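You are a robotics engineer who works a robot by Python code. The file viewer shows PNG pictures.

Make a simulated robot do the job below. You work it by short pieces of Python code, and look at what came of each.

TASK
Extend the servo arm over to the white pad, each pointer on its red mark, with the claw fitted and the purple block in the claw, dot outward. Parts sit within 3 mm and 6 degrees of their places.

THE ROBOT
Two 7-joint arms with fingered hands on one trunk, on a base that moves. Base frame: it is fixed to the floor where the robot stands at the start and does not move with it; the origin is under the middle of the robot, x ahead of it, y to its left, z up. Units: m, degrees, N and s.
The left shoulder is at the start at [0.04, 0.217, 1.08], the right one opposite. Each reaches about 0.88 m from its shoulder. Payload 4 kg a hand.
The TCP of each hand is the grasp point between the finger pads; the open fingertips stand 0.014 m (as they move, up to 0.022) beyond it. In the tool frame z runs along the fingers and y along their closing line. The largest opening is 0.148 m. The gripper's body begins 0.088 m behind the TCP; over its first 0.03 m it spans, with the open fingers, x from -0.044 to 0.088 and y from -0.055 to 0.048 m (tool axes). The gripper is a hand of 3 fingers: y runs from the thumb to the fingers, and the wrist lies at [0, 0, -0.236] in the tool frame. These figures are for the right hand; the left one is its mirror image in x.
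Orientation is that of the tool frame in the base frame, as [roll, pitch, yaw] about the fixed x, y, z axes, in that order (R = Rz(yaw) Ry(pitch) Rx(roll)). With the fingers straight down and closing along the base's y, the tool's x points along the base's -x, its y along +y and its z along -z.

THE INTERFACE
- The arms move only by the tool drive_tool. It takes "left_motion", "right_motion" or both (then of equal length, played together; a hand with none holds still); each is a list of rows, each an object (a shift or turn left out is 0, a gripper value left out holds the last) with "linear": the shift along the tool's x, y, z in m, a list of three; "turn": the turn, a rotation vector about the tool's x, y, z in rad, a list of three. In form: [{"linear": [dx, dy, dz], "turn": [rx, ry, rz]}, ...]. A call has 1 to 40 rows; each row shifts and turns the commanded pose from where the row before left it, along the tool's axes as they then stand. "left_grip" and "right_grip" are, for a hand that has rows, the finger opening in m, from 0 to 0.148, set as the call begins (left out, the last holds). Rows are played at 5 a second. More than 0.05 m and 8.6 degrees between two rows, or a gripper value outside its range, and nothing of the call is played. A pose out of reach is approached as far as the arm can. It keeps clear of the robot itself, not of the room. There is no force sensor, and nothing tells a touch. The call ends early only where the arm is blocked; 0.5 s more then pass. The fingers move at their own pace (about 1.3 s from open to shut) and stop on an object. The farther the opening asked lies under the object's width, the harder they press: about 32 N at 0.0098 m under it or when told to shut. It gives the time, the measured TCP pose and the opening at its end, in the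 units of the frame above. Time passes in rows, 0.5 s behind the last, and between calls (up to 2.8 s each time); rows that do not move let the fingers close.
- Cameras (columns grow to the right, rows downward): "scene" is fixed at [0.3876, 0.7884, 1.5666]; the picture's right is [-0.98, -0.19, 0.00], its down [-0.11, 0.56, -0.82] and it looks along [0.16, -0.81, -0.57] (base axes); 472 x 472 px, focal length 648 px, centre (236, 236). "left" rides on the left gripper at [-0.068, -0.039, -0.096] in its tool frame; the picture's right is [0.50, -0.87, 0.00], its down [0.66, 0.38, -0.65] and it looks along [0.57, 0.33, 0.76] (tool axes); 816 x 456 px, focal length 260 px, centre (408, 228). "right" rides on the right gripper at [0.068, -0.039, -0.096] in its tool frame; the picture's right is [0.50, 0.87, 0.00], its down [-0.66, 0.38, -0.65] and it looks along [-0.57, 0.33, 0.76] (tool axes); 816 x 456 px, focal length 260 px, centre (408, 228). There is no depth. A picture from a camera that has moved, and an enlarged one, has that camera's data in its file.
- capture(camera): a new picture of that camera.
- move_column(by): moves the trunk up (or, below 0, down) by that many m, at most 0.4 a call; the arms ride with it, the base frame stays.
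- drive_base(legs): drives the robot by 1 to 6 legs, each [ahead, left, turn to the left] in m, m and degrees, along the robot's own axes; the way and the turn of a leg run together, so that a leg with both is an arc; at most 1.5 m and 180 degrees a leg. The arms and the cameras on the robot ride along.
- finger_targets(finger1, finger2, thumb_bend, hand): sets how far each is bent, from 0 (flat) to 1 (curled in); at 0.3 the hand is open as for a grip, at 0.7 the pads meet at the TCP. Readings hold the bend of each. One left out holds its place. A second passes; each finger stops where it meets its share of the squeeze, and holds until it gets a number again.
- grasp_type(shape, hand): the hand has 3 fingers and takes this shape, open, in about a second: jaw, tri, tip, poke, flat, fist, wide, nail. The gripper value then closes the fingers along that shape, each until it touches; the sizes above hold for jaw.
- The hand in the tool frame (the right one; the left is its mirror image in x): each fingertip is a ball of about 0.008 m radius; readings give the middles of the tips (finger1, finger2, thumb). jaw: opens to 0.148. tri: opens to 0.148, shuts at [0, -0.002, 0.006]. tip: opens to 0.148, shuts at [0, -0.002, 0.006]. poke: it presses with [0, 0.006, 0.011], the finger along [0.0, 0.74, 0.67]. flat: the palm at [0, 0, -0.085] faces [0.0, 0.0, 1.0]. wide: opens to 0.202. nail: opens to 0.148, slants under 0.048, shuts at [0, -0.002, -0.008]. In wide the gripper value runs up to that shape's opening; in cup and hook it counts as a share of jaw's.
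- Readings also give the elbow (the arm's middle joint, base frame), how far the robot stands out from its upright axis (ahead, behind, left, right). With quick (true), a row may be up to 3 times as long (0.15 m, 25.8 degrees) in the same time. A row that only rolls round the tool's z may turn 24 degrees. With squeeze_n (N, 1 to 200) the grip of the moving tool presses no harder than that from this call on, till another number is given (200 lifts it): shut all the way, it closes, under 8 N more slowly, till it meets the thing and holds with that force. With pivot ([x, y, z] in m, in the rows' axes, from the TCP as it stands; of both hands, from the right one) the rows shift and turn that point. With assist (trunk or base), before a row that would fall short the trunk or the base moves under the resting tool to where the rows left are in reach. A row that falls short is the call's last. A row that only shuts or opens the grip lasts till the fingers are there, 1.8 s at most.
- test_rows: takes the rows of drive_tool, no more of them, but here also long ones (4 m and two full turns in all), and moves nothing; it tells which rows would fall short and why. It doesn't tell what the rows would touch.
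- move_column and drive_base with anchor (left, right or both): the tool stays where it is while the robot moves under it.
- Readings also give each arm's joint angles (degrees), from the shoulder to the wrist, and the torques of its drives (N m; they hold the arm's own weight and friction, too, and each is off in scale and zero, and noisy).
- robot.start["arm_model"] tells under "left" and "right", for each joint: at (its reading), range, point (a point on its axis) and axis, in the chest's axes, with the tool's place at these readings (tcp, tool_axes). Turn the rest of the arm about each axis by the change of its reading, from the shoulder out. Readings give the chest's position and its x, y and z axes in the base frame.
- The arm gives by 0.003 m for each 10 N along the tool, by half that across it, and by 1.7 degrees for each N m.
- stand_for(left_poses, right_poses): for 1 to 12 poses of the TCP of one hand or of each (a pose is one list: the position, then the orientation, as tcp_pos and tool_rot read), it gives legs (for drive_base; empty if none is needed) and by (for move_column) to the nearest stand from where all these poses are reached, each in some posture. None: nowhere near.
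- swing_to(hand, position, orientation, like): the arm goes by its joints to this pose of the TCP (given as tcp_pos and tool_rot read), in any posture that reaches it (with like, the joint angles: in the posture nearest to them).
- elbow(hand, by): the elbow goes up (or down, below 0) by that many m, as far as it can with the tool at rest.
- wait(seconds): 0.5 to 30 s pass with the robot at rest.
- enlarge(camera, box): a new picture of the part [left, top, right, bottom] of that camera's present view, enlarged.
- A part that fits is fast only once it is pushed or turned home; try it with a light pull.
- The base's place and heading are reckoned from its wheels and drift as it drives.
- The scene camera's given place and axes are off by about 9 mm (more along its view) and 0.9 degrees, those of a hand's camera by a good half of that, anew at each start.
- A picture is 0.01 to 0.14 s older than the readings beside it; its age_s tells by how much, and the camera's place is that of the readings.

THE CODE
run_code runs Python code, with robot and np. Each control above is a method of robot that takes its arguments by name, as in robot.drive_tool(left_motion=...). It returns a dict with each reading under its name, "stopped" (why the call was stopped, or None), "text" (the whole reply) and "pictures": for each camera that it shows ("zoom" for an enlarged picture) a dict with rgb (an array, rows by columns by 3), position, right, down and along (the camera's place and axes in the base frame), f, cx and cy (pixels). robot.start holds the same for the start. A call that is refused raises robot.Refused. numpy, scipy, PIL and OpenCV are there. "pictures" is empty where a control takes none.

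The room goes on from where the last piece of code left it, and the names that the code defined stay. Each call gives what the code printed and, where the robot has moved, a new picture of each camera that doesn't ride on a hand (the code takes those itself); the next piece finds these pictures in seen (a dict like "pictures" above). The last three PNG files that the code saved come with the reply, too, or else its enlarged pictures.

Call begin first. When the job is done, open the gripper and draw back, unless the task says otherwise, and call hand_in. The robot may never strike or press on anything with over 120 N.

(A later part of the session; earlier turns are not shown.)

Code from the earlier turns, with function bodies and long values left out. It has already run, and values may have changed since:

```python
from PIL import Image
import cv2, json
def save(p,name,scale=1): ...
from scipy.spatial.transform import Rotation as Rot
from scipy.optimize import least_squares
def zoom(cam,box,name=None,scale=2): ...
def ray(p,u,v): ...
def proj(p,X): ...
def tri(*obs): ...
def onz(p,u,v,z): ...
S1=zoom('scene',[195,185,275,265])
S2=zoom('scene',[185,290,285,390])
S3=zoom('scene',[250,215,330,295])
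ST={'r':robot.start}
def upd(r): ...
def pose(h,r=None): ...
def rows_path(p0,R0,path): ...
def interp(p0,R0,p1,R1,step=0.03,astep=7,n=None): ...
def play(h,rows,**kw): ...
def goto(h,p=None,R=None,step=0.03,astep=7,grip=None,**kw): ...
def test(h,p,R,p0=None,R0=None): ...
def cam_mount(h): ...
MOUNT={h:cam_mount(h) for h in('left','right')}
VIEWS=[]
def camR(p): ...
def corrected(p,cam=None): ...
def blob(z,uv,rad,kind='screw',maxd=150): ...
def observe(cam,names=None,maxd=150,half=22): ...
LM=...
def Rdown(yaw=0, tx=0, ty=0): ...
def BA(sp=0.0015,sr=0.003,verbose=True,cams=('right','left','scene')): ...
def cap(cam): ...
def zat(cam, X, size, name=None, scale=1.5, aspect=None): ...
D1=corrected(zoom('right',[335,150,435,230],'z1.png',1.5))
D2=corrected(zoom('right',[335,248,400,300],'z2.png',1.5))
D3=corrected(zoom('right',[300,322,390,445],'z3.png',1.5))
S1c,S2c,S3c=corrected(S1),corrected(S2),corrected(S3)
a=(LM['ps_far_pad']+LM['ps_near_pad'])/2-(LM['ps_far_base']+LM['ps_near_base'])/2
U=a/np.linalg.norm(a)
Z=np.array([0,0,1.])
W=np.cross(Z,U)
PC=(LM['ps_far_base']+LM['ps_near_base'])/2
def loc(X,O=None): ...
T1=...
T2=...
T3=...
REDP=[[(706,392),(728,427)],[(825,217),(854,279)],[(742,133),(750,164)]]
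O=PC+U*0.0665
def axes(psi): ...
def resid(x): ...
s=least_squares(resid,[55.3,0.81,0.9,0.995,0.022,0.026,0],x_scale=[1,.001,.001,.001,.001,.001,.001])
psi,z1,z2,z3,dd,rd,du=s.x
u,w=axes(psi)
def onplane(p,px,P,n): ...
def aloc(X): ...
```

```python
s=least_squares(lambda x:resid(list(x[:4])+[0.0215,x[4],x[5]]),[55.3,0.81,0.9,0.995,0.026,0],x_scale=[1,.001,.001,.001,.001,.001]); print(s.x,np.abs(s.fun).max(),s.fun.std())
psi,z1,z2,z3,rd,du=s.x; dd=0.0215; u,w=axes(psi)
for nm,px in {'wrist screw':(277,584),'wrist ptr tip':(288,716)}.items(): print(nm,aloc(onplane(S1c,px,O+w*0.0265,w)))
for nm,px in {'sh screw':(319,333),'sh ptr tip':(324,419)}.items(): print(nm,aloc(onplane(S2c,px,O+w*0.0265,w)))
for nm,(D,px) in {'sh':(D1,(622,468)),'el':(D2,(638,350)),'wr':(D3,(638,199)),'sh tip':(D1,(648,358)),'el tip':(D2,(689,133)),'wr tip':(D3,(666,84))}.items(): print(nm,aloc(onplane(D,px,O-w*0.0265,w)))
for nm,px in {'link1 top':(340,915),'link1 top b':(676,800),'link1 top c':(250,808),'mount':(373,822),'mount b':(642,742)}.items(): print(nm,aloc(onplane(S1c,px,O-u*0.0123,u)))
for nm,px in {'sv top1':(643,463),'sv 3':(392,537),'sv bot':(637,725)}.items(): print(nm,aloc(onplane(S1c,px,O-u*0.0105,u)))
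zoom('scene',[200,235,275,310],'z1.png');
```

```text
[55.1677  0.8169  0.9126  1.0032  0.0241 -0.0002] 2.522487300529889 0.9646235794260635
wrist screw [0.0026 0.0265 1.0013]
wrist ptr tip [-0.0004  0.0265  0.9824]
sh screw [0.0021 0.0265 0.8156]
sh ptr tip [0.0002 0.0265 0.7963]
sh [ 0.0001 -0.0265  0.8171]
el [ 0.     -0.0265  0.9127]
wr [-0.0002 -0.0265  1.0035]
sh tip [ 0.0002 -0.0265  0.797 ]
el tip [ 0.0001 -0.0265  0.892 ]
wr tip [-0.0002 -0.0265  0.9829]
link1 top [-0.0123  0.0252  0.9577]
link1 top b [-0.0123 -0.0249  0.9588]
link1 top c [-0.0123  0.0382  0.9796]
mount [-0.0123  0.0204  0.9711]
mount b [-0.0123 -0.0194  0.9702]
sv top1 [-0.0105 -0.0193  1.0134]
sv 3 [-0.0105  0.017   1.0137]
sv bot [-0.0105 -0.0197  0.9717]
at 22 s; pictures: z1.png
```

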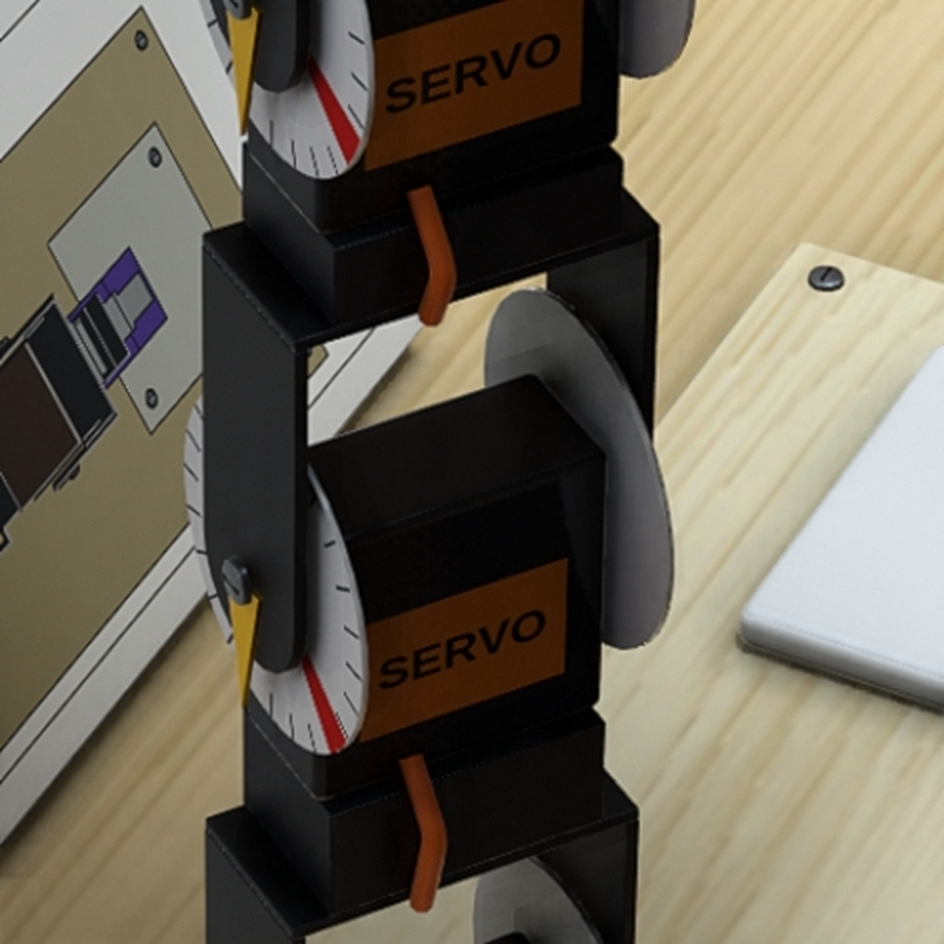

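```python
def grip(h,wd,**kw):
    r=upd(robot.drive_tool(**{h+'_motion':[{'linear':[0,0,0]}],h+'_grip':wd},**kw)); return r
ims=[]
for sh in ['jaw','tip','nail']:
    r=upd(robot.grasp_type(shape=sh,hand='left'))
    for wd in [0.08,0.05,0.03,0.015,0.0]:
        r=grip('left',wd); print(sh,wd,r['left_width'],r['left_bend'],r['left_fingertips'])
        if wd in(0.03,0.0): ims.append(zoom('scene',[260,50,370,160])['rgb'])
Image.fromarray(np.vstack([np.hstack(ims[0::2]),np.hstack(ims[1::2])]).astype(np.uint8)).save('z1.png')
```

```text
jaw 0.08 0.0787 [0.49, 0.49, 0.48] [[-0.0407, 0.0244, 0.0061], [0.0415, 0.0247, 0.0059], [-0.0005, -0.0483, 0.0062]]
jaw 0.05 0.0489 [0.57, 0.57, 0.57] [[-0.0281, 0.0173, 0.0056], [0.0279, 0.0155, 0.0059], [0.0003, -0.0331, 0.006]]
jaw 0.03 0.0295 [0.62, 0.62, 0.62] [[-0.0189, 0.0113, 0.0062], [0.0193, 0.0103, 0.006], [-0.0002, -0.0231, 0.0061]]
jaw 0.015 0.0135 [0.67, 0.68, 0.66] [[-0.0112, 0.006, 0.0052], [0.0114, 0.0058, 0.0051], [0.0005, -0.0147, 0.005]]
jaw 0.0 0.0 [0.71, 0.71, 0.7] [[-0.0052, 0.0039, 0.0063], [0.0048, 0.0023, 0.0043], [-0.0007, -0.005, 0.0044]]
tip 0.08 0.0789 [0.48, 0.48, 0.49] [[-0.0415, 0.0238, 0.0062], [0.0409, 0.0238, 0.0054], [-0.0004, -0.0475, 0.0063]]
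tip 0.05 0.0507 [0.57, 0.57, 0.56] [[-0.0282, 0.0163, 0.005], [0.0282, 0.0158, 0.0056], [-0.0002, -0.0328, 0.0057]]
tip 0.03 0.0291 [0.62, 0.62, 0.62] [[-0.0197, 0.0119, 0.0063], [0.0191, 0.0118, 0.0062], [-0.0005, -0.0231, 0.0056]]
tip 0.015 0.0138 [0.66, 0.66, 0.67] [[-0.0128, 0.009, 0.0062], [0.0134, 0.0072, 0.0057], [-0.0001, -0.0149, 0.0058]]
tip 0.0 0.0003 [0.71, 0.7, 0.7] [[-0.0051, 0.0038, 0.0054], [0.0048, 0.0039, 0.0066], [-0.0002, -0.004, 0.0058]]
nail 0.08 0.08 [0.49, 0.49, 0.48] [[-0.0409, 0.0231, 0.0054], [0.0404, 0.0245, 0.0061], [-0.0001, -0.0472, 0.0065]]
nail 0.05 0.05 [0.6, 0.6, 0.49] [[-0.0282, 0.0158, -0.0074], [0.0282, 0.0156, -0.0062], [0.0005, -0.0335, -0.0067]]
nail 0.03 0.0269 [0.7, 0.7, 0.56] [[-0.0172, 0.009, -0.0089], [0.0162, 0.0092, -0.0108], [-0.0004, -0.021, -0.009]]
nail 0.015 0.0146 [0.73, 0.73, 0.59] [[-0.0112, 0.0056, -0.0101], [0.0109, 0.0068, -0.0099], [-0.0007, -0.0138, -0.0086]]
nail 0.0 0.0 [0.75, 0.75, 0.84] [[-0.0049, 0.0045, -0.0087], [0.0067, 0.0039, -0.0089], [-0.0004, -0.0047, -0.0091]]
at 47 s; pictures: scene, z1.png
```

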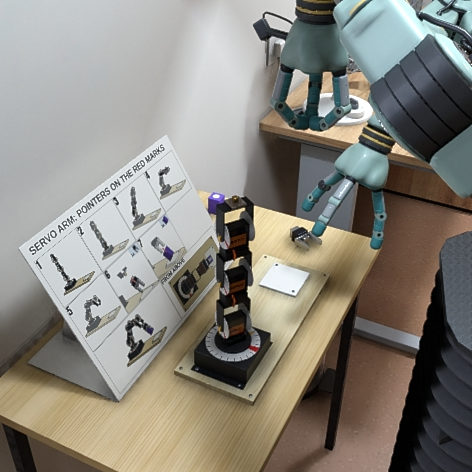

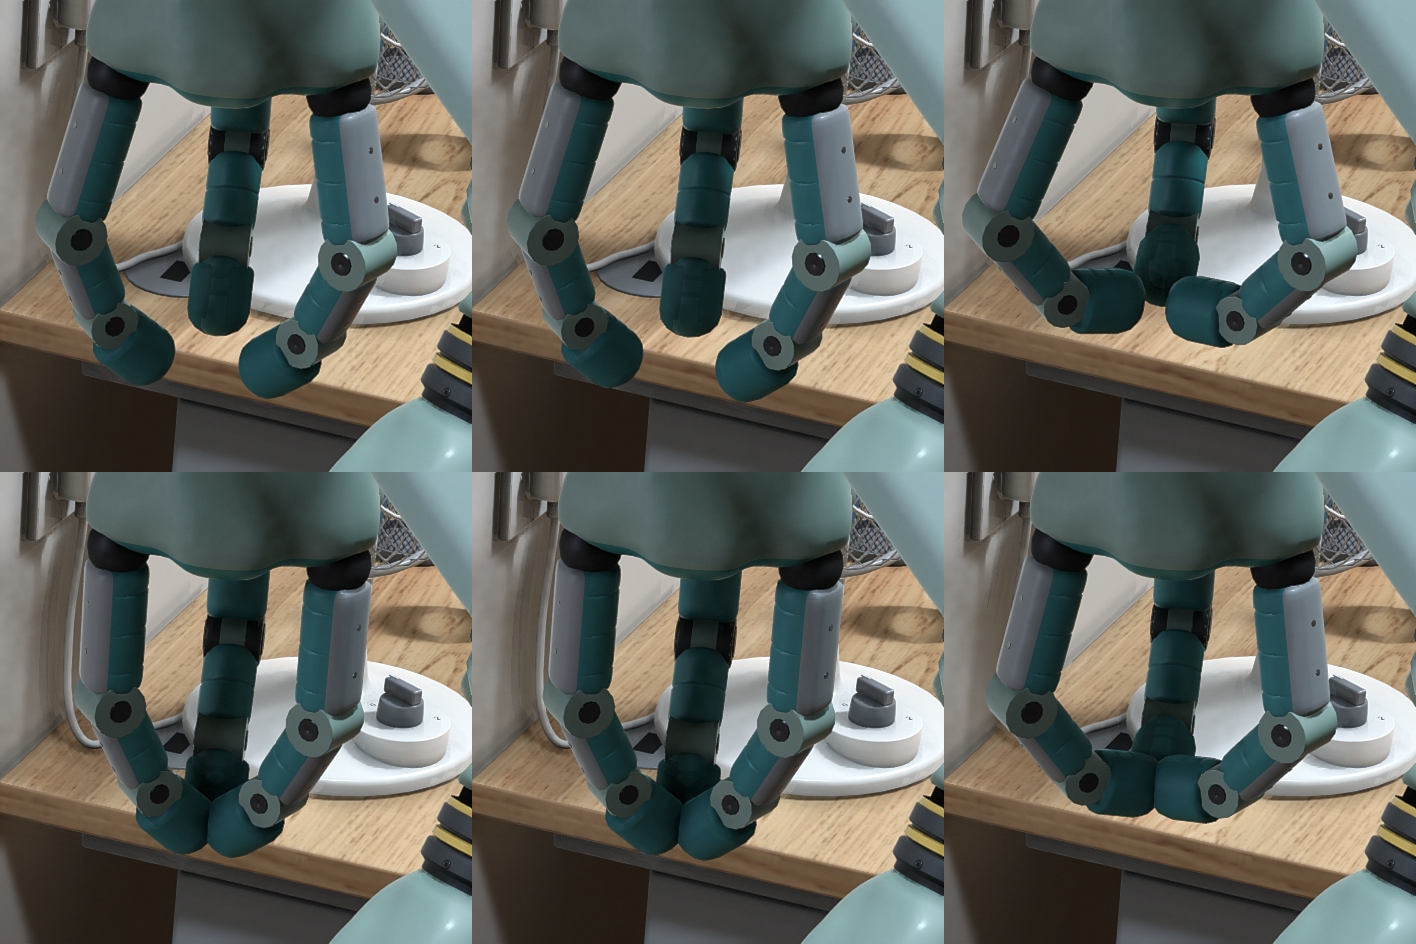

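```python
def goto(h,p=None,R=None,step=0.03,astep=7,grip=None,fix=0,quiet=False,**kw):
    p0,R0=pose(h); p=p0 if p is None else np.array(p,float); R=R0 if R is None else R
    rows=rows_path(p0,R0,interp(p0,R0,p,R,step,astep))
    if grip is not None: kw[h+'_grip']=grip
    r=play(h,rows,**kw)
    p1,R1=pose(h); ev=np.degrees(Rot.from_matrix(R1@R.T).as_rotvec())
    if not quiet: print(h,'at',p1,'err mm',((p1-p)*1000).round(1),'deg',ev.round(2),'w',r[h+'_width'])
    if np.linalg.norm(p1-p)>0.008 or np.linalg.norm(ev)>2: print('  TEXT:',[l for l in r['text'].split('\n') if not l.startswith(('left_','right_','chest','time','trunk tr','robot x','stands'))])
    return r
upd(robot.grasp_type(shape='jaw',hand='left'))
goto('right',[0.35,-0.38,0.97],Rdown(0))
goto('left',[0.42,0.14,1.16],Rdown(60))
goto('left',[0.38,0.16,1.08],Rdown(150))
strips=[observe('left',maxd=130)]
print(ST['r']['left_joint angles'],ST['r']['left_elbow'])
Image.fromarray(np.vstack(strips)).save('z1.png'); save(VIEWS[-1],'l.png',1.5)
```

```text
right at [ 0.3503 -0.3827  0.9699] err mm [ 0.3 -2.7 -0.1] deg [ 0.7 -0.1  0.1] w 0.1477
left at [0.421  0.1431 1.1612] err mm [1.  3.1 1.2] deg [-0.41 -0.11 -0.1 ] w 0.1473
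left at [0.3813 0.1589 1.0817] err mm [ 1.3 -1.1  1.7] deg [ 0.63  0.1  -0.1 ] w 0.1473
[118.2, 37.0, -79.9, 111.6, -108.2, 134.4, 91.0] [0.312, 0.41, 1.23]
at 55 s; pictures: scene, z1.png, l.png
```

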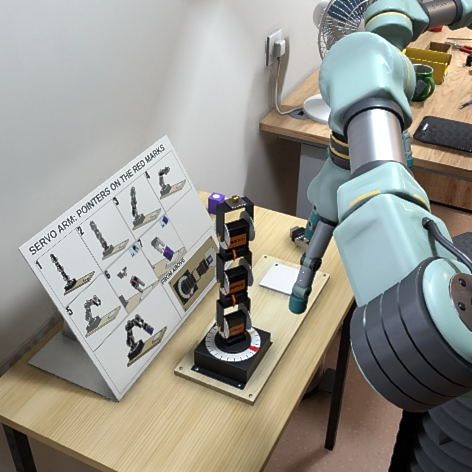

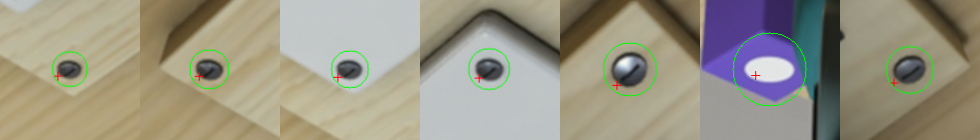

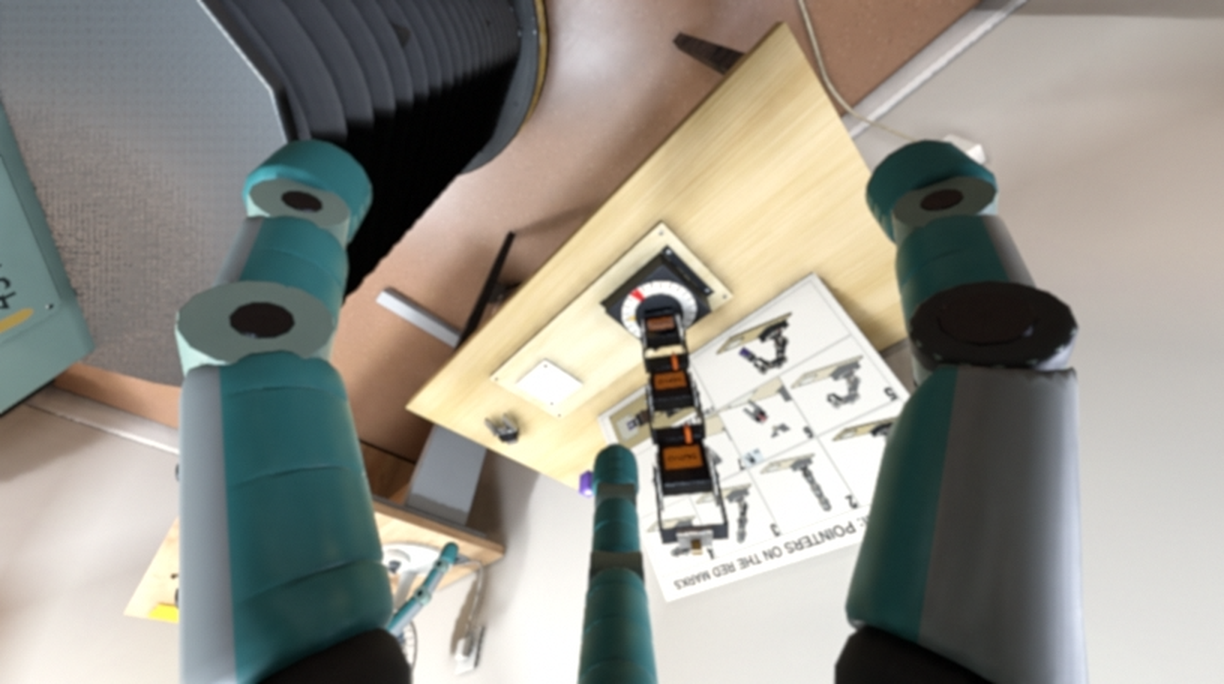

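```python
strips=[]
for p,R in [([0.38,0.16,0.94],Rdown(150)),([0.37,0.08,0.90],Rdown(120,0,0)),([0.36,0.02,0.92],Rdown(175,-10,0)),([0.42,0.18,0.92],Rdown(110,0,-15)),([0.50,0.20,0.98],Rdown(75,0,0)),([0.50,0.17,1.14],Rdown(50,-10,0))]:
    r=goto('left',p,R)
    if r['stopped']: break
    strips.append(observe('left',maxd=90))
Image.fromarray(np.vstack(strips)).save('z1.png'); save(VIEWS[-1],'l.png',1.5)
BA()
for v in VIEWS:
    if v['cam']=='left': print((v['Rt'].T@(v['pos']-v['tcp'])*1000).round(1),np.degrees(Rot.from_matrix(v['Rt'].T@v['Rc']@MOUNT['left'][1].T).as_rotvec()).round(2))
```

```text
left at [0.3788 0.159  0.9421] err mm [-1.2 -1.   2.1] deg [-0.22  0.01 -0.1 ] w 0.1473
left at [0.3701 0.0783 0.8964] err mm [ 0.1 -1.7 -3.6] deg [-0.14  0.04  0.1 ] w 0.1473
left at [0.3619 0.0219 0.9217] err mm [1.9 1.9 1.7] deg [ 0.15 -0.15 -0.07] w 0.1473
left at [0.4206 0.1804 0.9157] err mm [ 0.6  0.4 -4.3] deg [0.06 0.06 0.03] w 0.1473
left at [0.5    0.1993 0.9825] err mm [ 0.  -0.7  2.5] deg [-0.41  0.01 -0.2 ] w 0.1473
left at [0.4978 0.1688 1.1404] err mm [-2.2 -1.2  0.4] deg [ 0.28  0.11 -0.  ] w 0.1473
right dpos mm [-0.3 -0.4 -0.2] drot [ 0.08  0.06 -0.03] rms mm 0.02 max 0.05
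right dpos mm [ 0.2  0.7 -0.2] drot [ 0.07 -0.05  0.  ] rms mm 0.03 max 0.06
right dpos mm [-0.1 -0.3  0.3] drot [-0.12 -0.08 -0.01] rms mm 0.03 max 0.05
right dpos mm [-0.3 -0.5  0.3] drot [ 0.05  0.02 -0.05] rms mm 0.02 max 0.04
right dpos mm [-0.   0.2  0.4] drot [ 0.01 -0.02 -0.04] rms mm 0.03 max 0.04
right dpos mm [ 0.7  0.7 -0.1] drot [0.   0.02 0.06] rms mm 0.03 max 0.05
right dpos mm [ 0.2 -0.3  0.1] drot [ 0.   -0.03 -0.1 ] rms mm 0.01 max 0.03
right dpos mm [ 0.   0.4 -0.2] drot [-0.05 -0.01  0.08] rms mm 0.02 max 0.04
right dpos mm [-0.4 -0.3 -0.6] drot [-0.13  0.06  0.13] rms mm 0.05 max 0.12
scene dpos mm [-0. -0. -0.] drot [0. 0. 0.] rms mm 0.05 max 0.10
right dpos mm [-0.5  0.2  0. ] drot [0.03 0.02 0.01] rms mm 0.01 max 0.02
left dpos mm [-0.6 -0.2  0.7] drot [-0.05  0.05 -0.29] rms mm 0.02 max 0.03
left dpos mm [0.5 0.1 0.1] drot [-0.06  0.03  0.05] rms mm 0.03 max 0.07
left dpos mm [-0.2 -0.3 -0.3] drot [0.01 0.04 0.02] rms mm 0.02 max 0.04
left dpos mm [0.3 0.3 0.3] drot [ 0.13 -0.04 -0.16] rms mm 0.02 max 0.04
left dpos mm [ 0.1 -0.6 -0.3] drot [-0.22 -0.05  0.19] rms mm 0.03 max 0.06
left dpos mm [-0.1  0.9 -0.4] drot [ 0.01 -0.11 -0.04] rms mm 4.94 max 13.79
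left dpos mm [ 0.6 -0.3 -0.2] drot [0.08 0.04 0.09] rms mm 0.06 max 0.11
right [-3.4  2.4 -3.2] [-0.45 -0.3  -0.22]
scene [ 4.4 -4.2  7. ] [-0.91  0.08 -0.89]
left [-2.1  1.   3.4] [-0.1   0.17 -0.12]
ps_far_pad [ 0.5326 -0.3002  0.7333]
ps_near_pad [ 0.4047 -0.2665  0.7333]
pad_far [ 0.5045 -0.269   0.7413]
pad_near [ 0.4603 -0.1932  0.7414]
ps_near_base [0.4946 0.0742 0.7333]
dot [ 0.678  -0.466   0.7631]
ps_far_base [0.6225 0.0405 0.7335]
[-69.7 -37.7 -96. ] [0.05 0.07 0.06]
[-70.5 -38.6 -96.4] [ 0.08 -0.01 -0.03]
[-69.6 -37.5 -97.1] [-0.01 -0.05  0.03]
[-70.2 -37.9 -94.7] [ 0.08 -0.24 -0.16]
[-69.5 -37.8 -98.5] [ 0.08 -0.12  0.  ]
[-66.4 -35.6 -95.8] [ 0.15 -0.1  -0.24]
[-66.7 -36.5 -97.8] [ 0.12 -0.   -0.  ]
at 67 s; pictures: scene, z1.png, l.png
```

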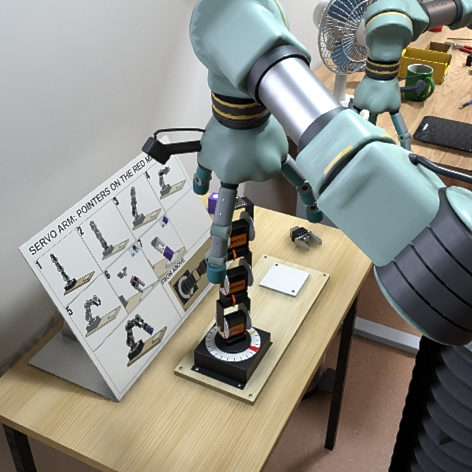

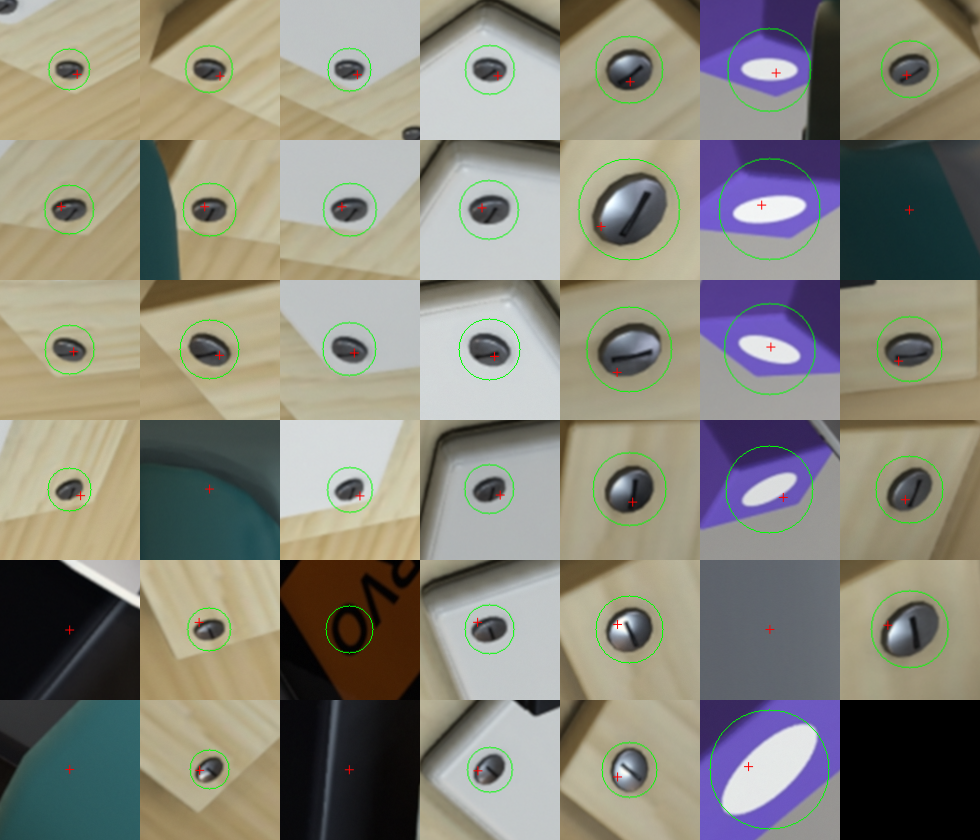

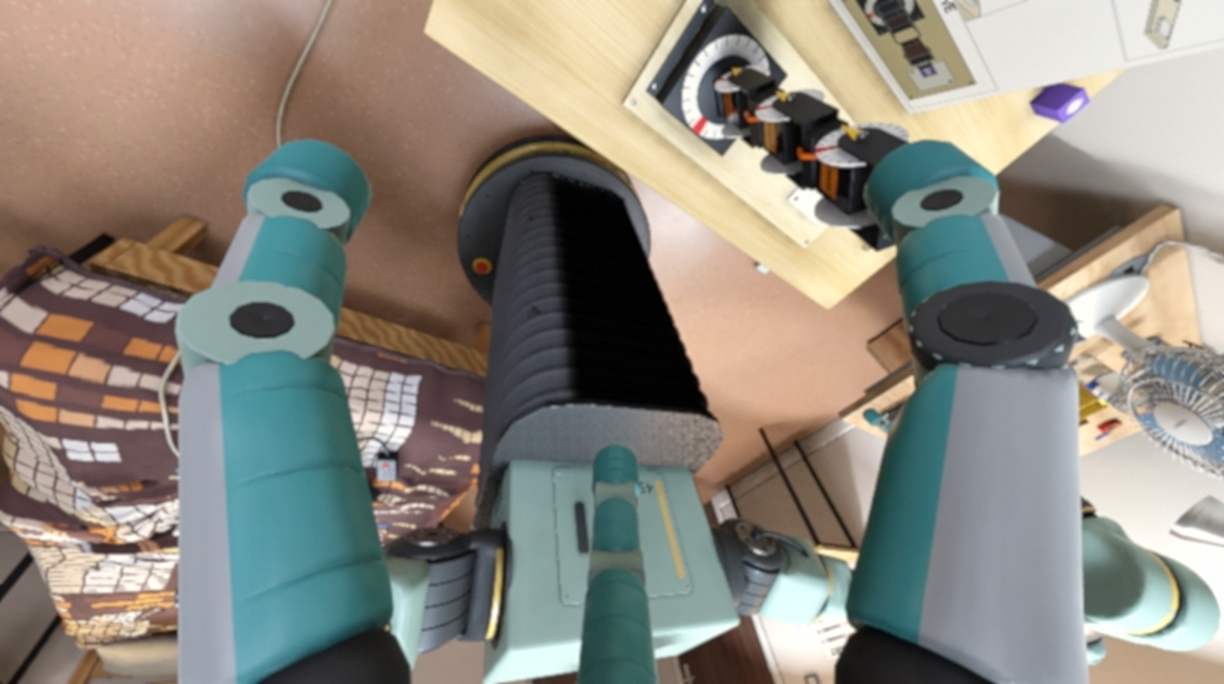

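```python
VIEWS[-2]['obs'].pop('pad_far'); BA(verbose=False)
def recorr(p,raw): return corrected(raw)
S1c,S2c,S3c=corrected(S1),corrected(S2),corrected(S3)
a=(LM['ps_far_pad']+LM['ps_near_pad'])/2-(LM['ps_far_base']+LM['ps_near_base'])/2; a[2]=0
U=a/np.linalg.norm(a); W=np.cross(Z,U); PC=(LM['ps_far_base']+LM['ps_near_base'])/2; dz=PC[2]-0.7321; PC[2]=0
O=PC+U*0.0664; print('O',O,'az',np.degrees(np.arctan2(U[1],U[0])),'dz',dz)
Z1=0.8169+dz; LL=[0.0957,0.0906]
def frames(q):
    # q = base, shoulder, elbow, wrist (deg). Each frame: origin, columns (front, w, along)
    u,w=axes(q[0]); F=[(O+Z*Z1,np.stack([u,w,Z],1))]; P=O+Z*Z1; a=0
    for i in range(3):
        a+=np.radians(q[i+1]); d=u*np.sin(a)+Z*np.cos(a); n=u*np.cos(a)-Z*np.sin(a)
        F.append((P.copy(),np.stack([n,w,d],1)))
        if i<2: P=P+d*LL[i]
    return F
def boxl(lo,hi):
    c=[np.array([x,y,z]) for x in(lo[0],hi[0]) for y in(lo[1],hi[1]) for z in(lo[2],hi[2])]
    return [np.array([c[i],c[j]]) for i in range(8) for j in range(i) if bin(i^j).count('1')==1]
def circ(c,r,a0=0,a1=360): 
    t=np.radians(np.linspace(a0,a1,37)); return np.stack([c[0]+r*np.sin(t),c[1]+0*t,c[2]+r*np.cos(t)],1)
TGT=[0,38,50,62]
def armlines(q):
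    F=frames(q); L=[]
    def add(f,ls): L.extend([f[0]+l@f[1].T for l in ls])
    for i in range(3):
        base=(F[i+1][0],F[i][1])
        for s in(-1,1):
            add(base,[circ([0,s*0.0215,0],0.0241)])
            add(F[i+1],[np.array([[-.0123,s*.025,0],[-.0123,s*.025,.0455],[.0123,s*.025,.0455],[.0123,s*.025,0]]),np.array([[0.0045,s*.0265,0],[0,s*.0265,-.0205],[-0.0045,s*.0265,0]])])
            add(F[i+1],[np.array([[s*.0123,-.025,.0455],[s*.0123,.025,.0455]])])
    add(F[3],boxl([-.0122,-.0124,.0455],[.0122,.0124,.0495])+boxl([-.004,-.004,.0495],[.004,.004,.0594]))
    add(F[0],[np.array([[.004,-.031,0.7716-0.8169],[0,-.0438,0.7716-0.8169],[-.004,-.031,0.7716-0.8169]])])
    return L
def overlay(p,lines,name,scale=None,col=(0,255,0)):
    s=scale or p.get('scale',1); q=dict(p); q['scale']=s
    im=np.array(Image.fromarray(p['rgb'].astype(np.uint8)).resize((int(p['rgb'].shape[1]*s),int(p['rgb'].shape[0]*s)),Image.LANCZOS))
    for l in lines:
        if ((l-q['position'])@q['along']).min()<0.01: continue
        uv=np.clip(proj(q,l)-0.5,-5000,5000); cv2.polylines(im,[(uv*16).astype(np.int32)],False,col,1,cv2.LINE_AA,4)
    if name: Image.fromarray(im).save(name)
    return im
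Q=[55.2,0,0,0]
overlay(S1c,armlines(Q),'z1.png'); overlay(S2c,armlines(Q),'z2.png')
overlay(zat('left',O+Z*0.92,0.09),armlines(Q),'z3.png');
```

```text
right [-3.5  2.5 -3.6] [-0.44 -0.29 -0.24]
scene [ 4.5 -3.7  6.2] [-0.88  0.07 -0.9 ]
left [-2.   0.9  3. ] [-0.12  0.15 -0.15]
ps_far_pad [ 0.5327 -0.3003  0.7334]
ps_near_pad [ 0.4047 -0.2666  0.7333]
pad_far [ 0.5046 -0.2691  0.7414]
pad_near [ 0.4603 -0.1932  0.7414]
ps_near_base [0.4946 0.0744 0.7333]
dot [ 0.6782 -0.4661  0.7633]
ps_far_base [0.6225 0.0408 0.7335]
O [ 0.5416 -0.0066  0.    ] az -104.75647438435054 dz 0.001274427405264178
at 67 s; pictures: z1.png, z2.png, z3.png
```

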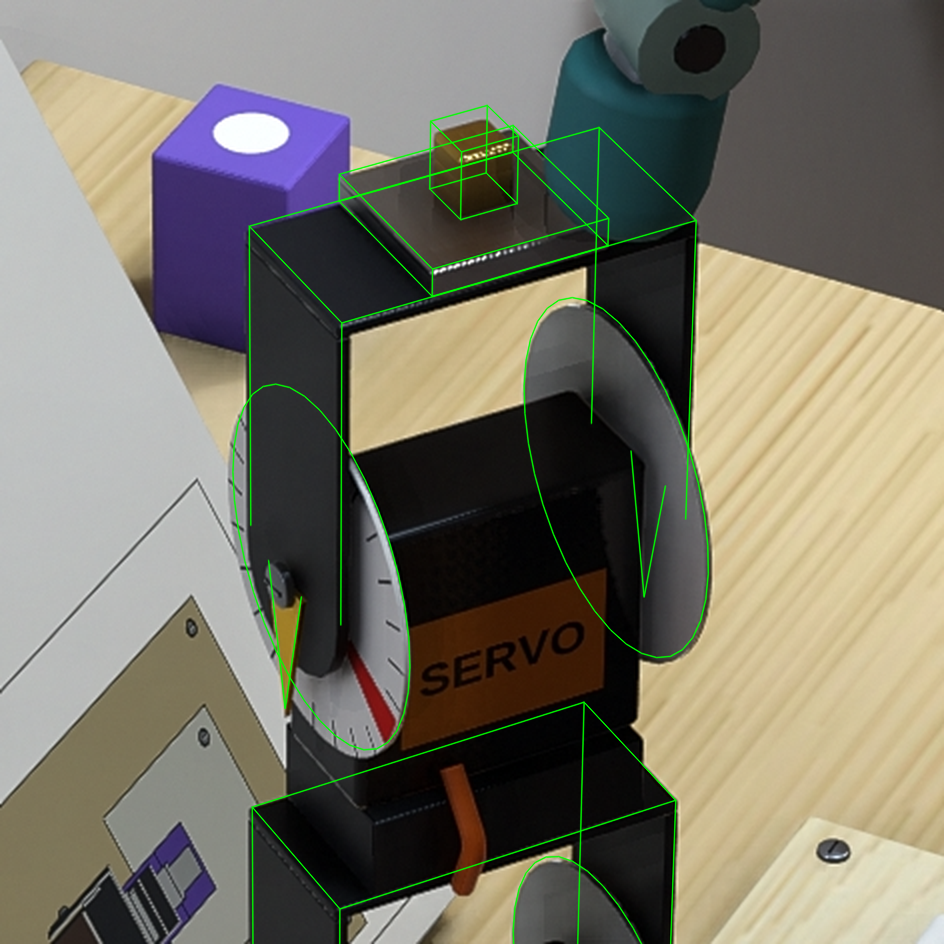

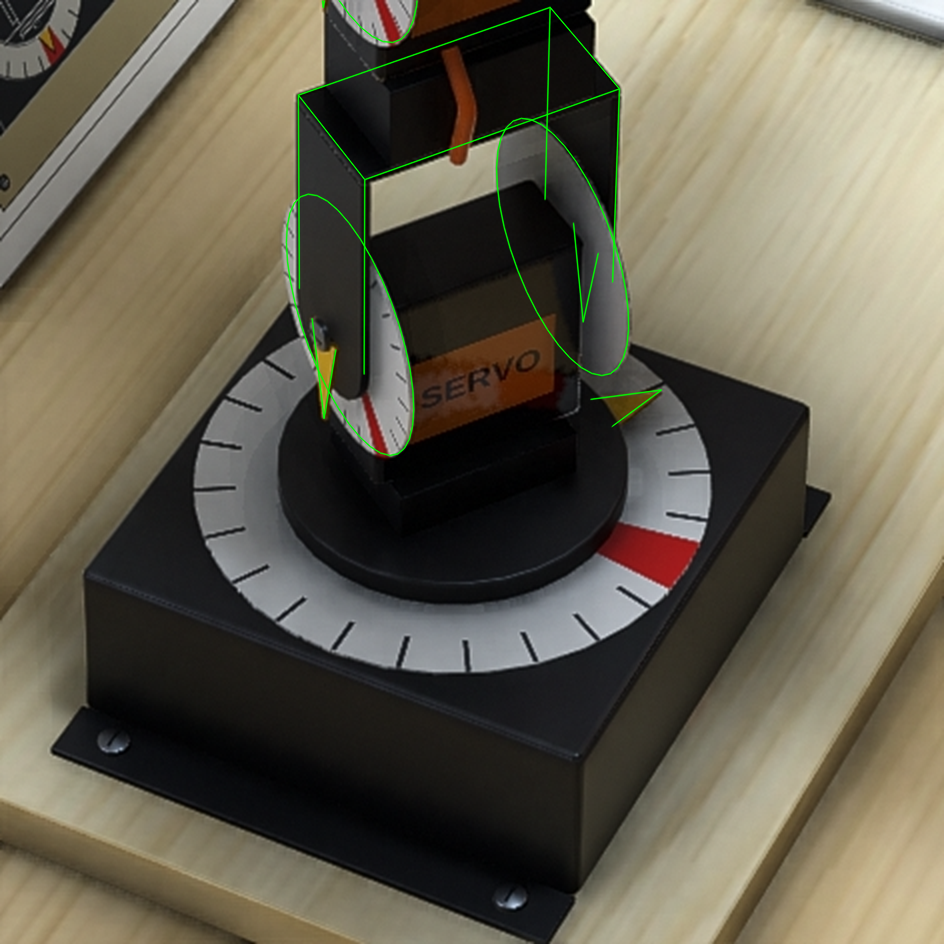

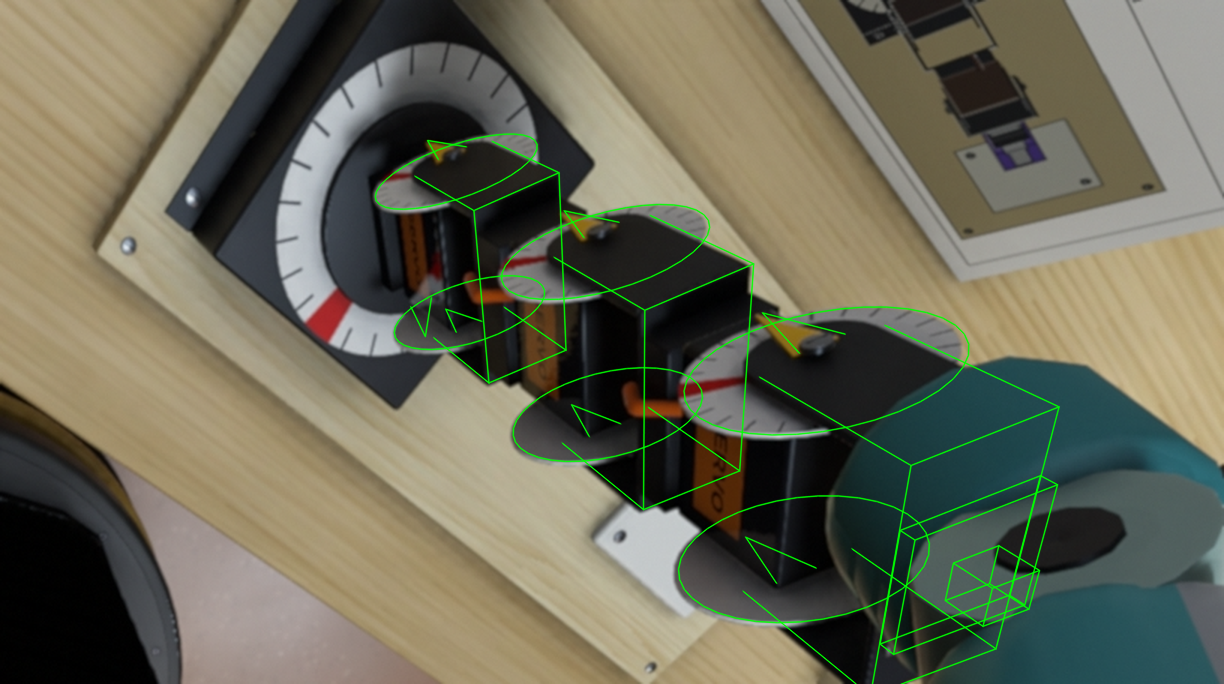

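```python
def mount(h):
    s=1 if h=='right' else -1
    al=np.array([-0.068*s,0.03926,0.0907]); al=np.array([-0.5669*s,0.3273,0.7559]); al/=np.linalg.norm(al)
    ri=np.array([0.5,0.8660254*s,0]); dn=np.cross(al,ri)
    return np.array([0.068*s,-0.03926,-0.096]),np.stack([ri,dn,al],1)
BIAS={'left':np.array([0.0016,0.0,-0.0005]),'right':np.array([0.0006,0.0005,0.0])}
def cpose(h,both=True):
    c=robot.capture(camera=h)['pictures'][h]; t,M=mount(h)
    R=Rot.from_matrix(camR(c)@M.T).as_matrix(); p1,R1=pose(h)
    R=Rot.from_matrix([R,R1]).mean().as_matrix(); p=np.array(c['position'])-R@t
    if both: p=0.7*p+0.3*(p1-BIAS[h])
    return p,R
def note_text(r): return [l for l in r['text'].split('\n') if not l.startswith(('left_','right_','chest','time','trunk tr','robot x','stands'))]
def go(h,p=None,R=None,step=0.03,astep=7,grip=None,fix=0,tol=0.0008,**kw):
    p0,R0=cpose(h); p=p0 if p is None else np.array(p,float); R=R0 if R is None else R
    if grip is not None: kw[h+'_grip']=grip
    for i in range(fix+1):
        r=play(h,rows_path(p0,R0,interp(p0,R0,p,R,step,astep)),**kw); kw.pop(h+'_grip',None)
        p0,R0=cpose(h); ev=np.degrees(Rot.from_matrix(R0@R.T).as_rotvec()); e=np.linalg.norm(p0-p)
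        bad=e>0.008 or np.linalg.norm(ev)>2
        if bad or r['stopped'] or (e<tol and np.linalg.norm(ev)<0.4): break
    print(h,'at',p0,'err mm',((p0-p)*1000).round(1),'deg',ev.round(2),'w',r[h+'_width'])
    if bad: print('  TEXT:',note_text(r))
    return r
def toolR(z,y):
    z=np.array(z,float); z/=np.linalg.norm(z); y=np.array(y,float); y=y-z*(y@z); y/=np.linalg.norm(y); return np.stack([np.cross(y,z),y,z],1)
u,w=axes(55.2); Rg=toolR(-Z,-u); ztop=Z1+sum(LL)+0.0455
Pg=O+Z*(ztop+0.0005+0.006)+Rg[:,1]*0.008
print(Pg,ztop)
go('left',[0.50,0.10,1.16],Rg)
go('left',Pg+Z*0.06,Rg,grip=0.085,fix=1)
print(ST['r']['left_joint angles'],ST['r']['left_elbow'])
c=cap('left'); overlay(c,armlines(Q),'l.png',1.5);
```

```text
[ 0.5364 -0.0005  1.0565] 1.0499744274052643
left at [0.5016 0.0998 1.1611] err mm [ 1.6 -0.2  1.1] deg [ 0.07 -0.21  0.43] w 0.1473
left at [ 0.5361 -0.001   1.1152] err mm [-0.3 -0.5 -1.3] deg [-0.24  0.12 -0.04] w 0.0848
[124.3, 1.4, -103.1, 52.7, -100.2, 126.7, -43.5] [0.3489, 0.1988, 1.2817]
at 71 s; pictures: scene, l.png
```

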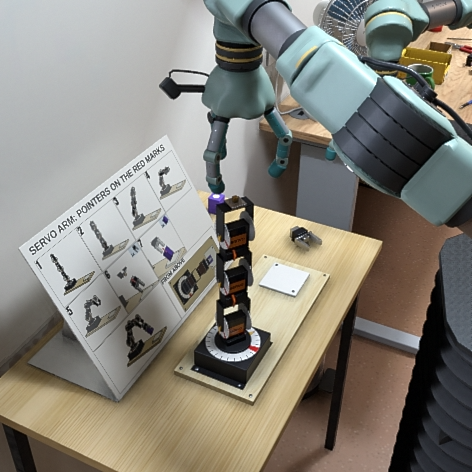

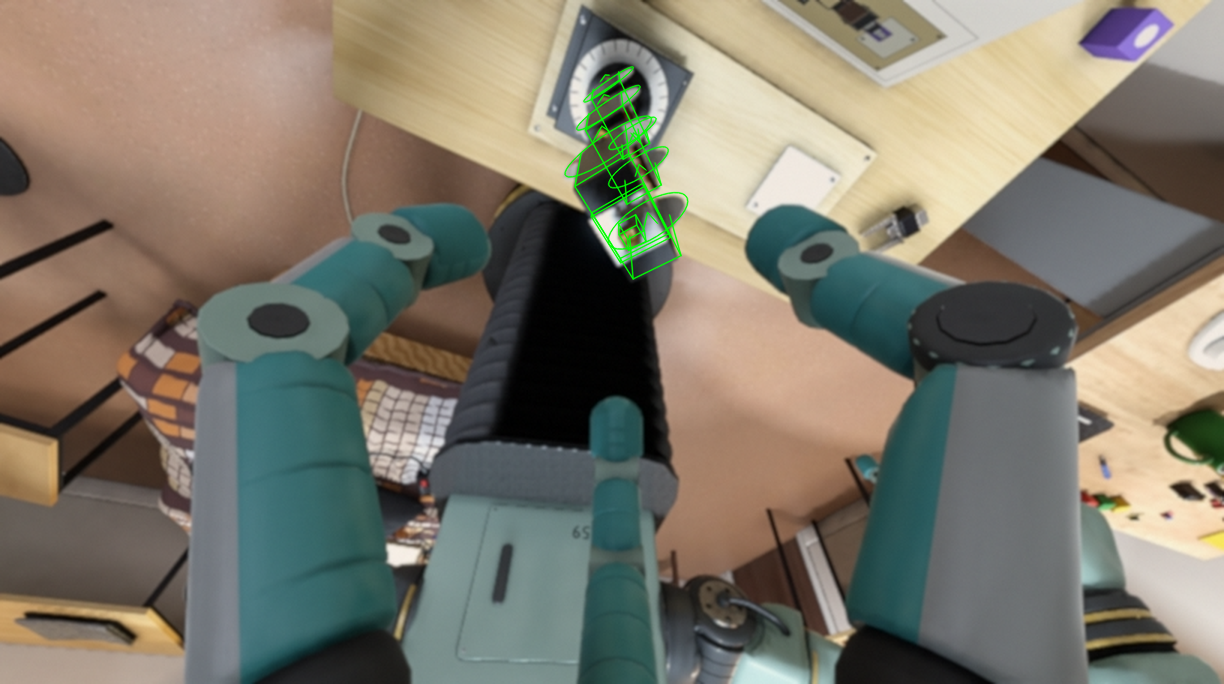

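```python
go('left',Pg,Rg,step=0.015,grip=0.07,fix=2)
r=grip('left',0.0,squeeze_n=25); print(r['left_width'],r['left_fingertips'],r['left_bend'])
overlay(zat('scene',O+Z*1.03,0.06,scale=2),armlines(Q),'z1.png')
overlay(zat('left',O+Z*1.04,0.05),armlines(Q),'z2.png');
```

```text
left at [0.5366 0.0009 1.0564] err mm [ 0.2  1.4 -0.1] deg [ 0.08 -0.13 -0.01] w 0.0689
0.0254 [[-0.0137, 0.0084, 0.0073], [0.0135, 0.01, 0.0077], [0.0002, -0.0279, 0.0068]] [0.65, 0.65, 0.6]
at 75 s; pictures: scene, z1.png, z2.png
```

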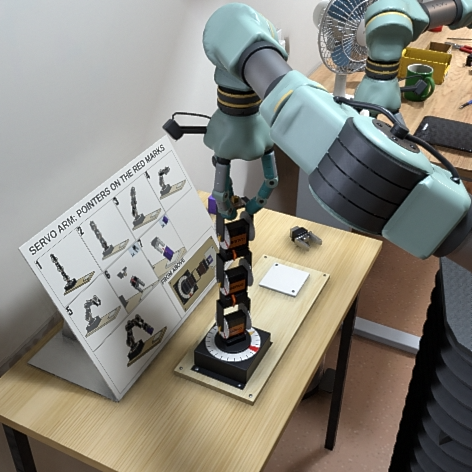

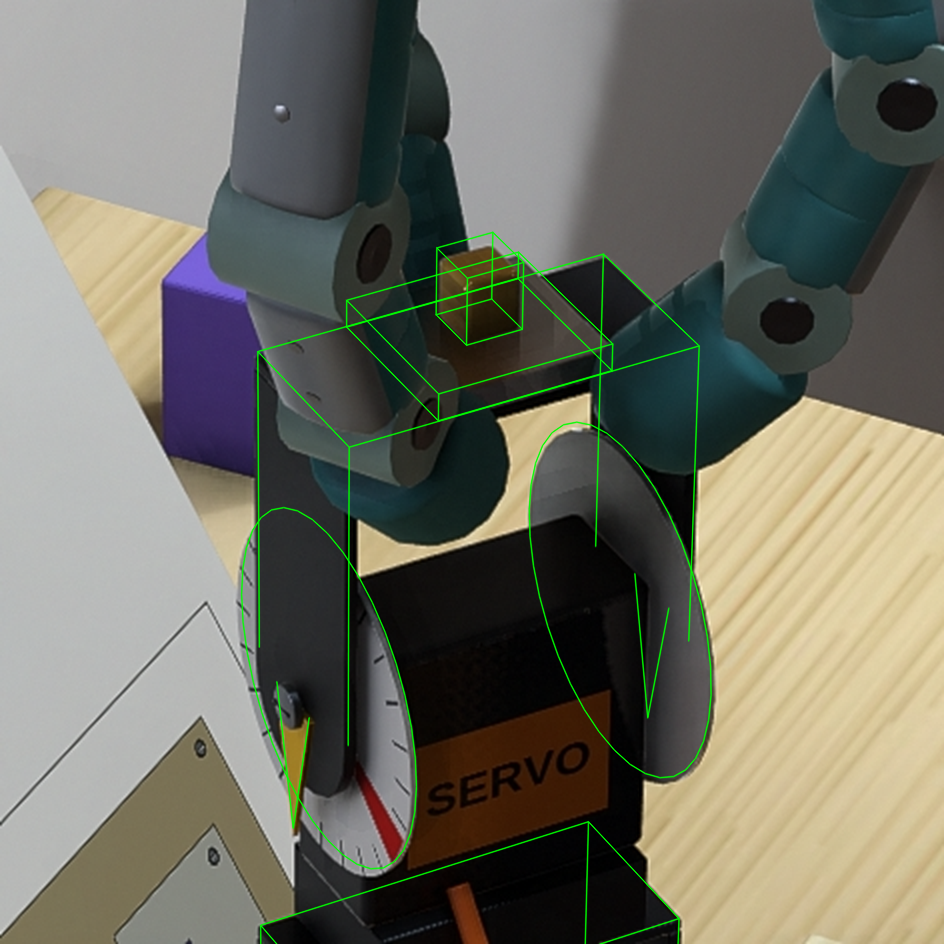

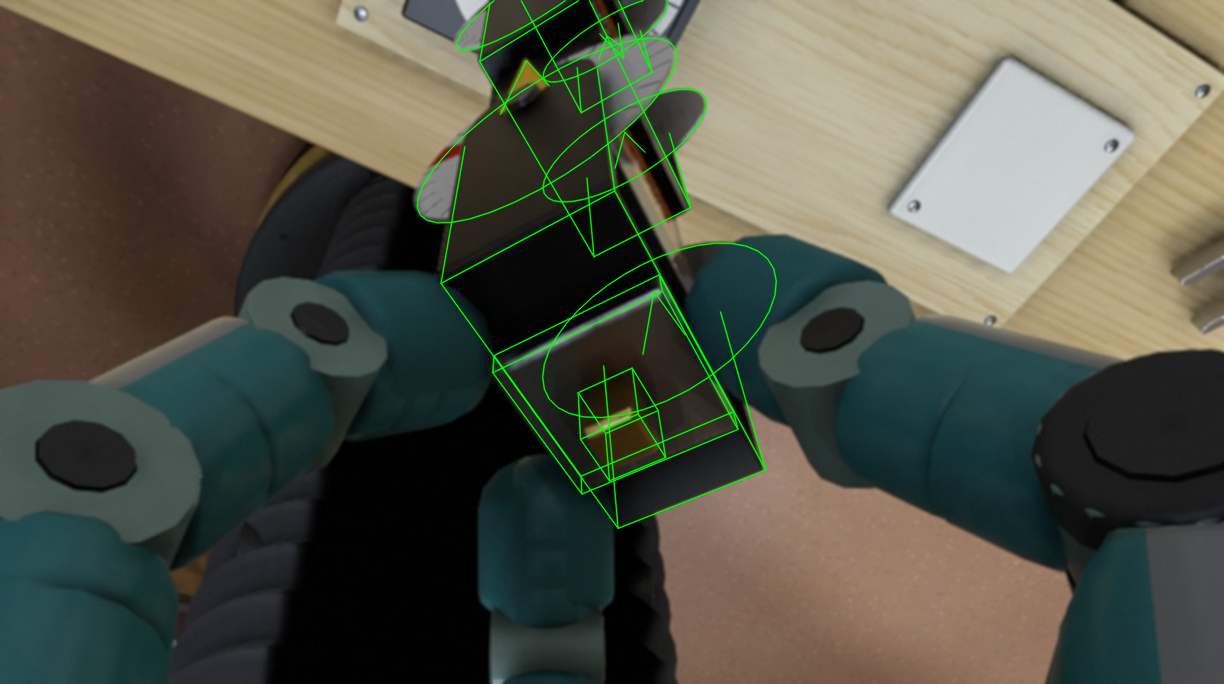

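```python
def arc(h,C,axis,deg,dstep=3,**kw):
    p0,R0=cpose(h); n=max(1,int(np.ceil(abs(deg)/dstep))); path=[]
    for i in range(1,n+1):
        M=Rot.from_rotvec(np.array(axis)*np.radians(deg*i/n)).as_matrix(); path.append((C+M@(p0-C),M@R0))
    r=play(h,rows_path(p0,R0,path),**kw); p1,R1=cpose(h)
    ev=np.degrees(Rot.from_matrix(R1@path[-1][1].T).as_rotvec())
    print(h,'at',p1,'err mm',((p1-path[-1][0])*1000).round(1),'deg',ev.round(2),r[h+'_fingertips'])
    if np.linalg.norm(p1-path[-1][0])>0.008 or np.linalg.norm(ev)>2: print(note_text(r))
    return r
print(ST['r']['left_joint torques'])
r=arc('left',O,Z,-20); print(r['left_joint torques'])
Q=[35.2,0,0,0]
overlay(zat('scene',O+Z*0.80,0.07,scale=2),armlines(Q),'z1.png')
overlay(zat('left',O+Z*1.04,0.05),armlines(Q),'z2.png');
```

```text
[15.89, 1.12, 6.46, -1.8, -0.06, -0.54, -0.04]
left at [0.5397 0.0036 1.0567] err mm [ 0.1  1.2 -0.3] deg [ 0.27 -0.23  0.11] [[-0.0032, 0.0077, 0.0021], [0.0068, 0.0063, 0.004], [0.0007, -0.0261, 0.0061]]
[17.26, 0.87, 8.53, -0.23, 1.07, 0.04, -0.19]
at 77 s; pictures: scene, z1.png, z2.png
```

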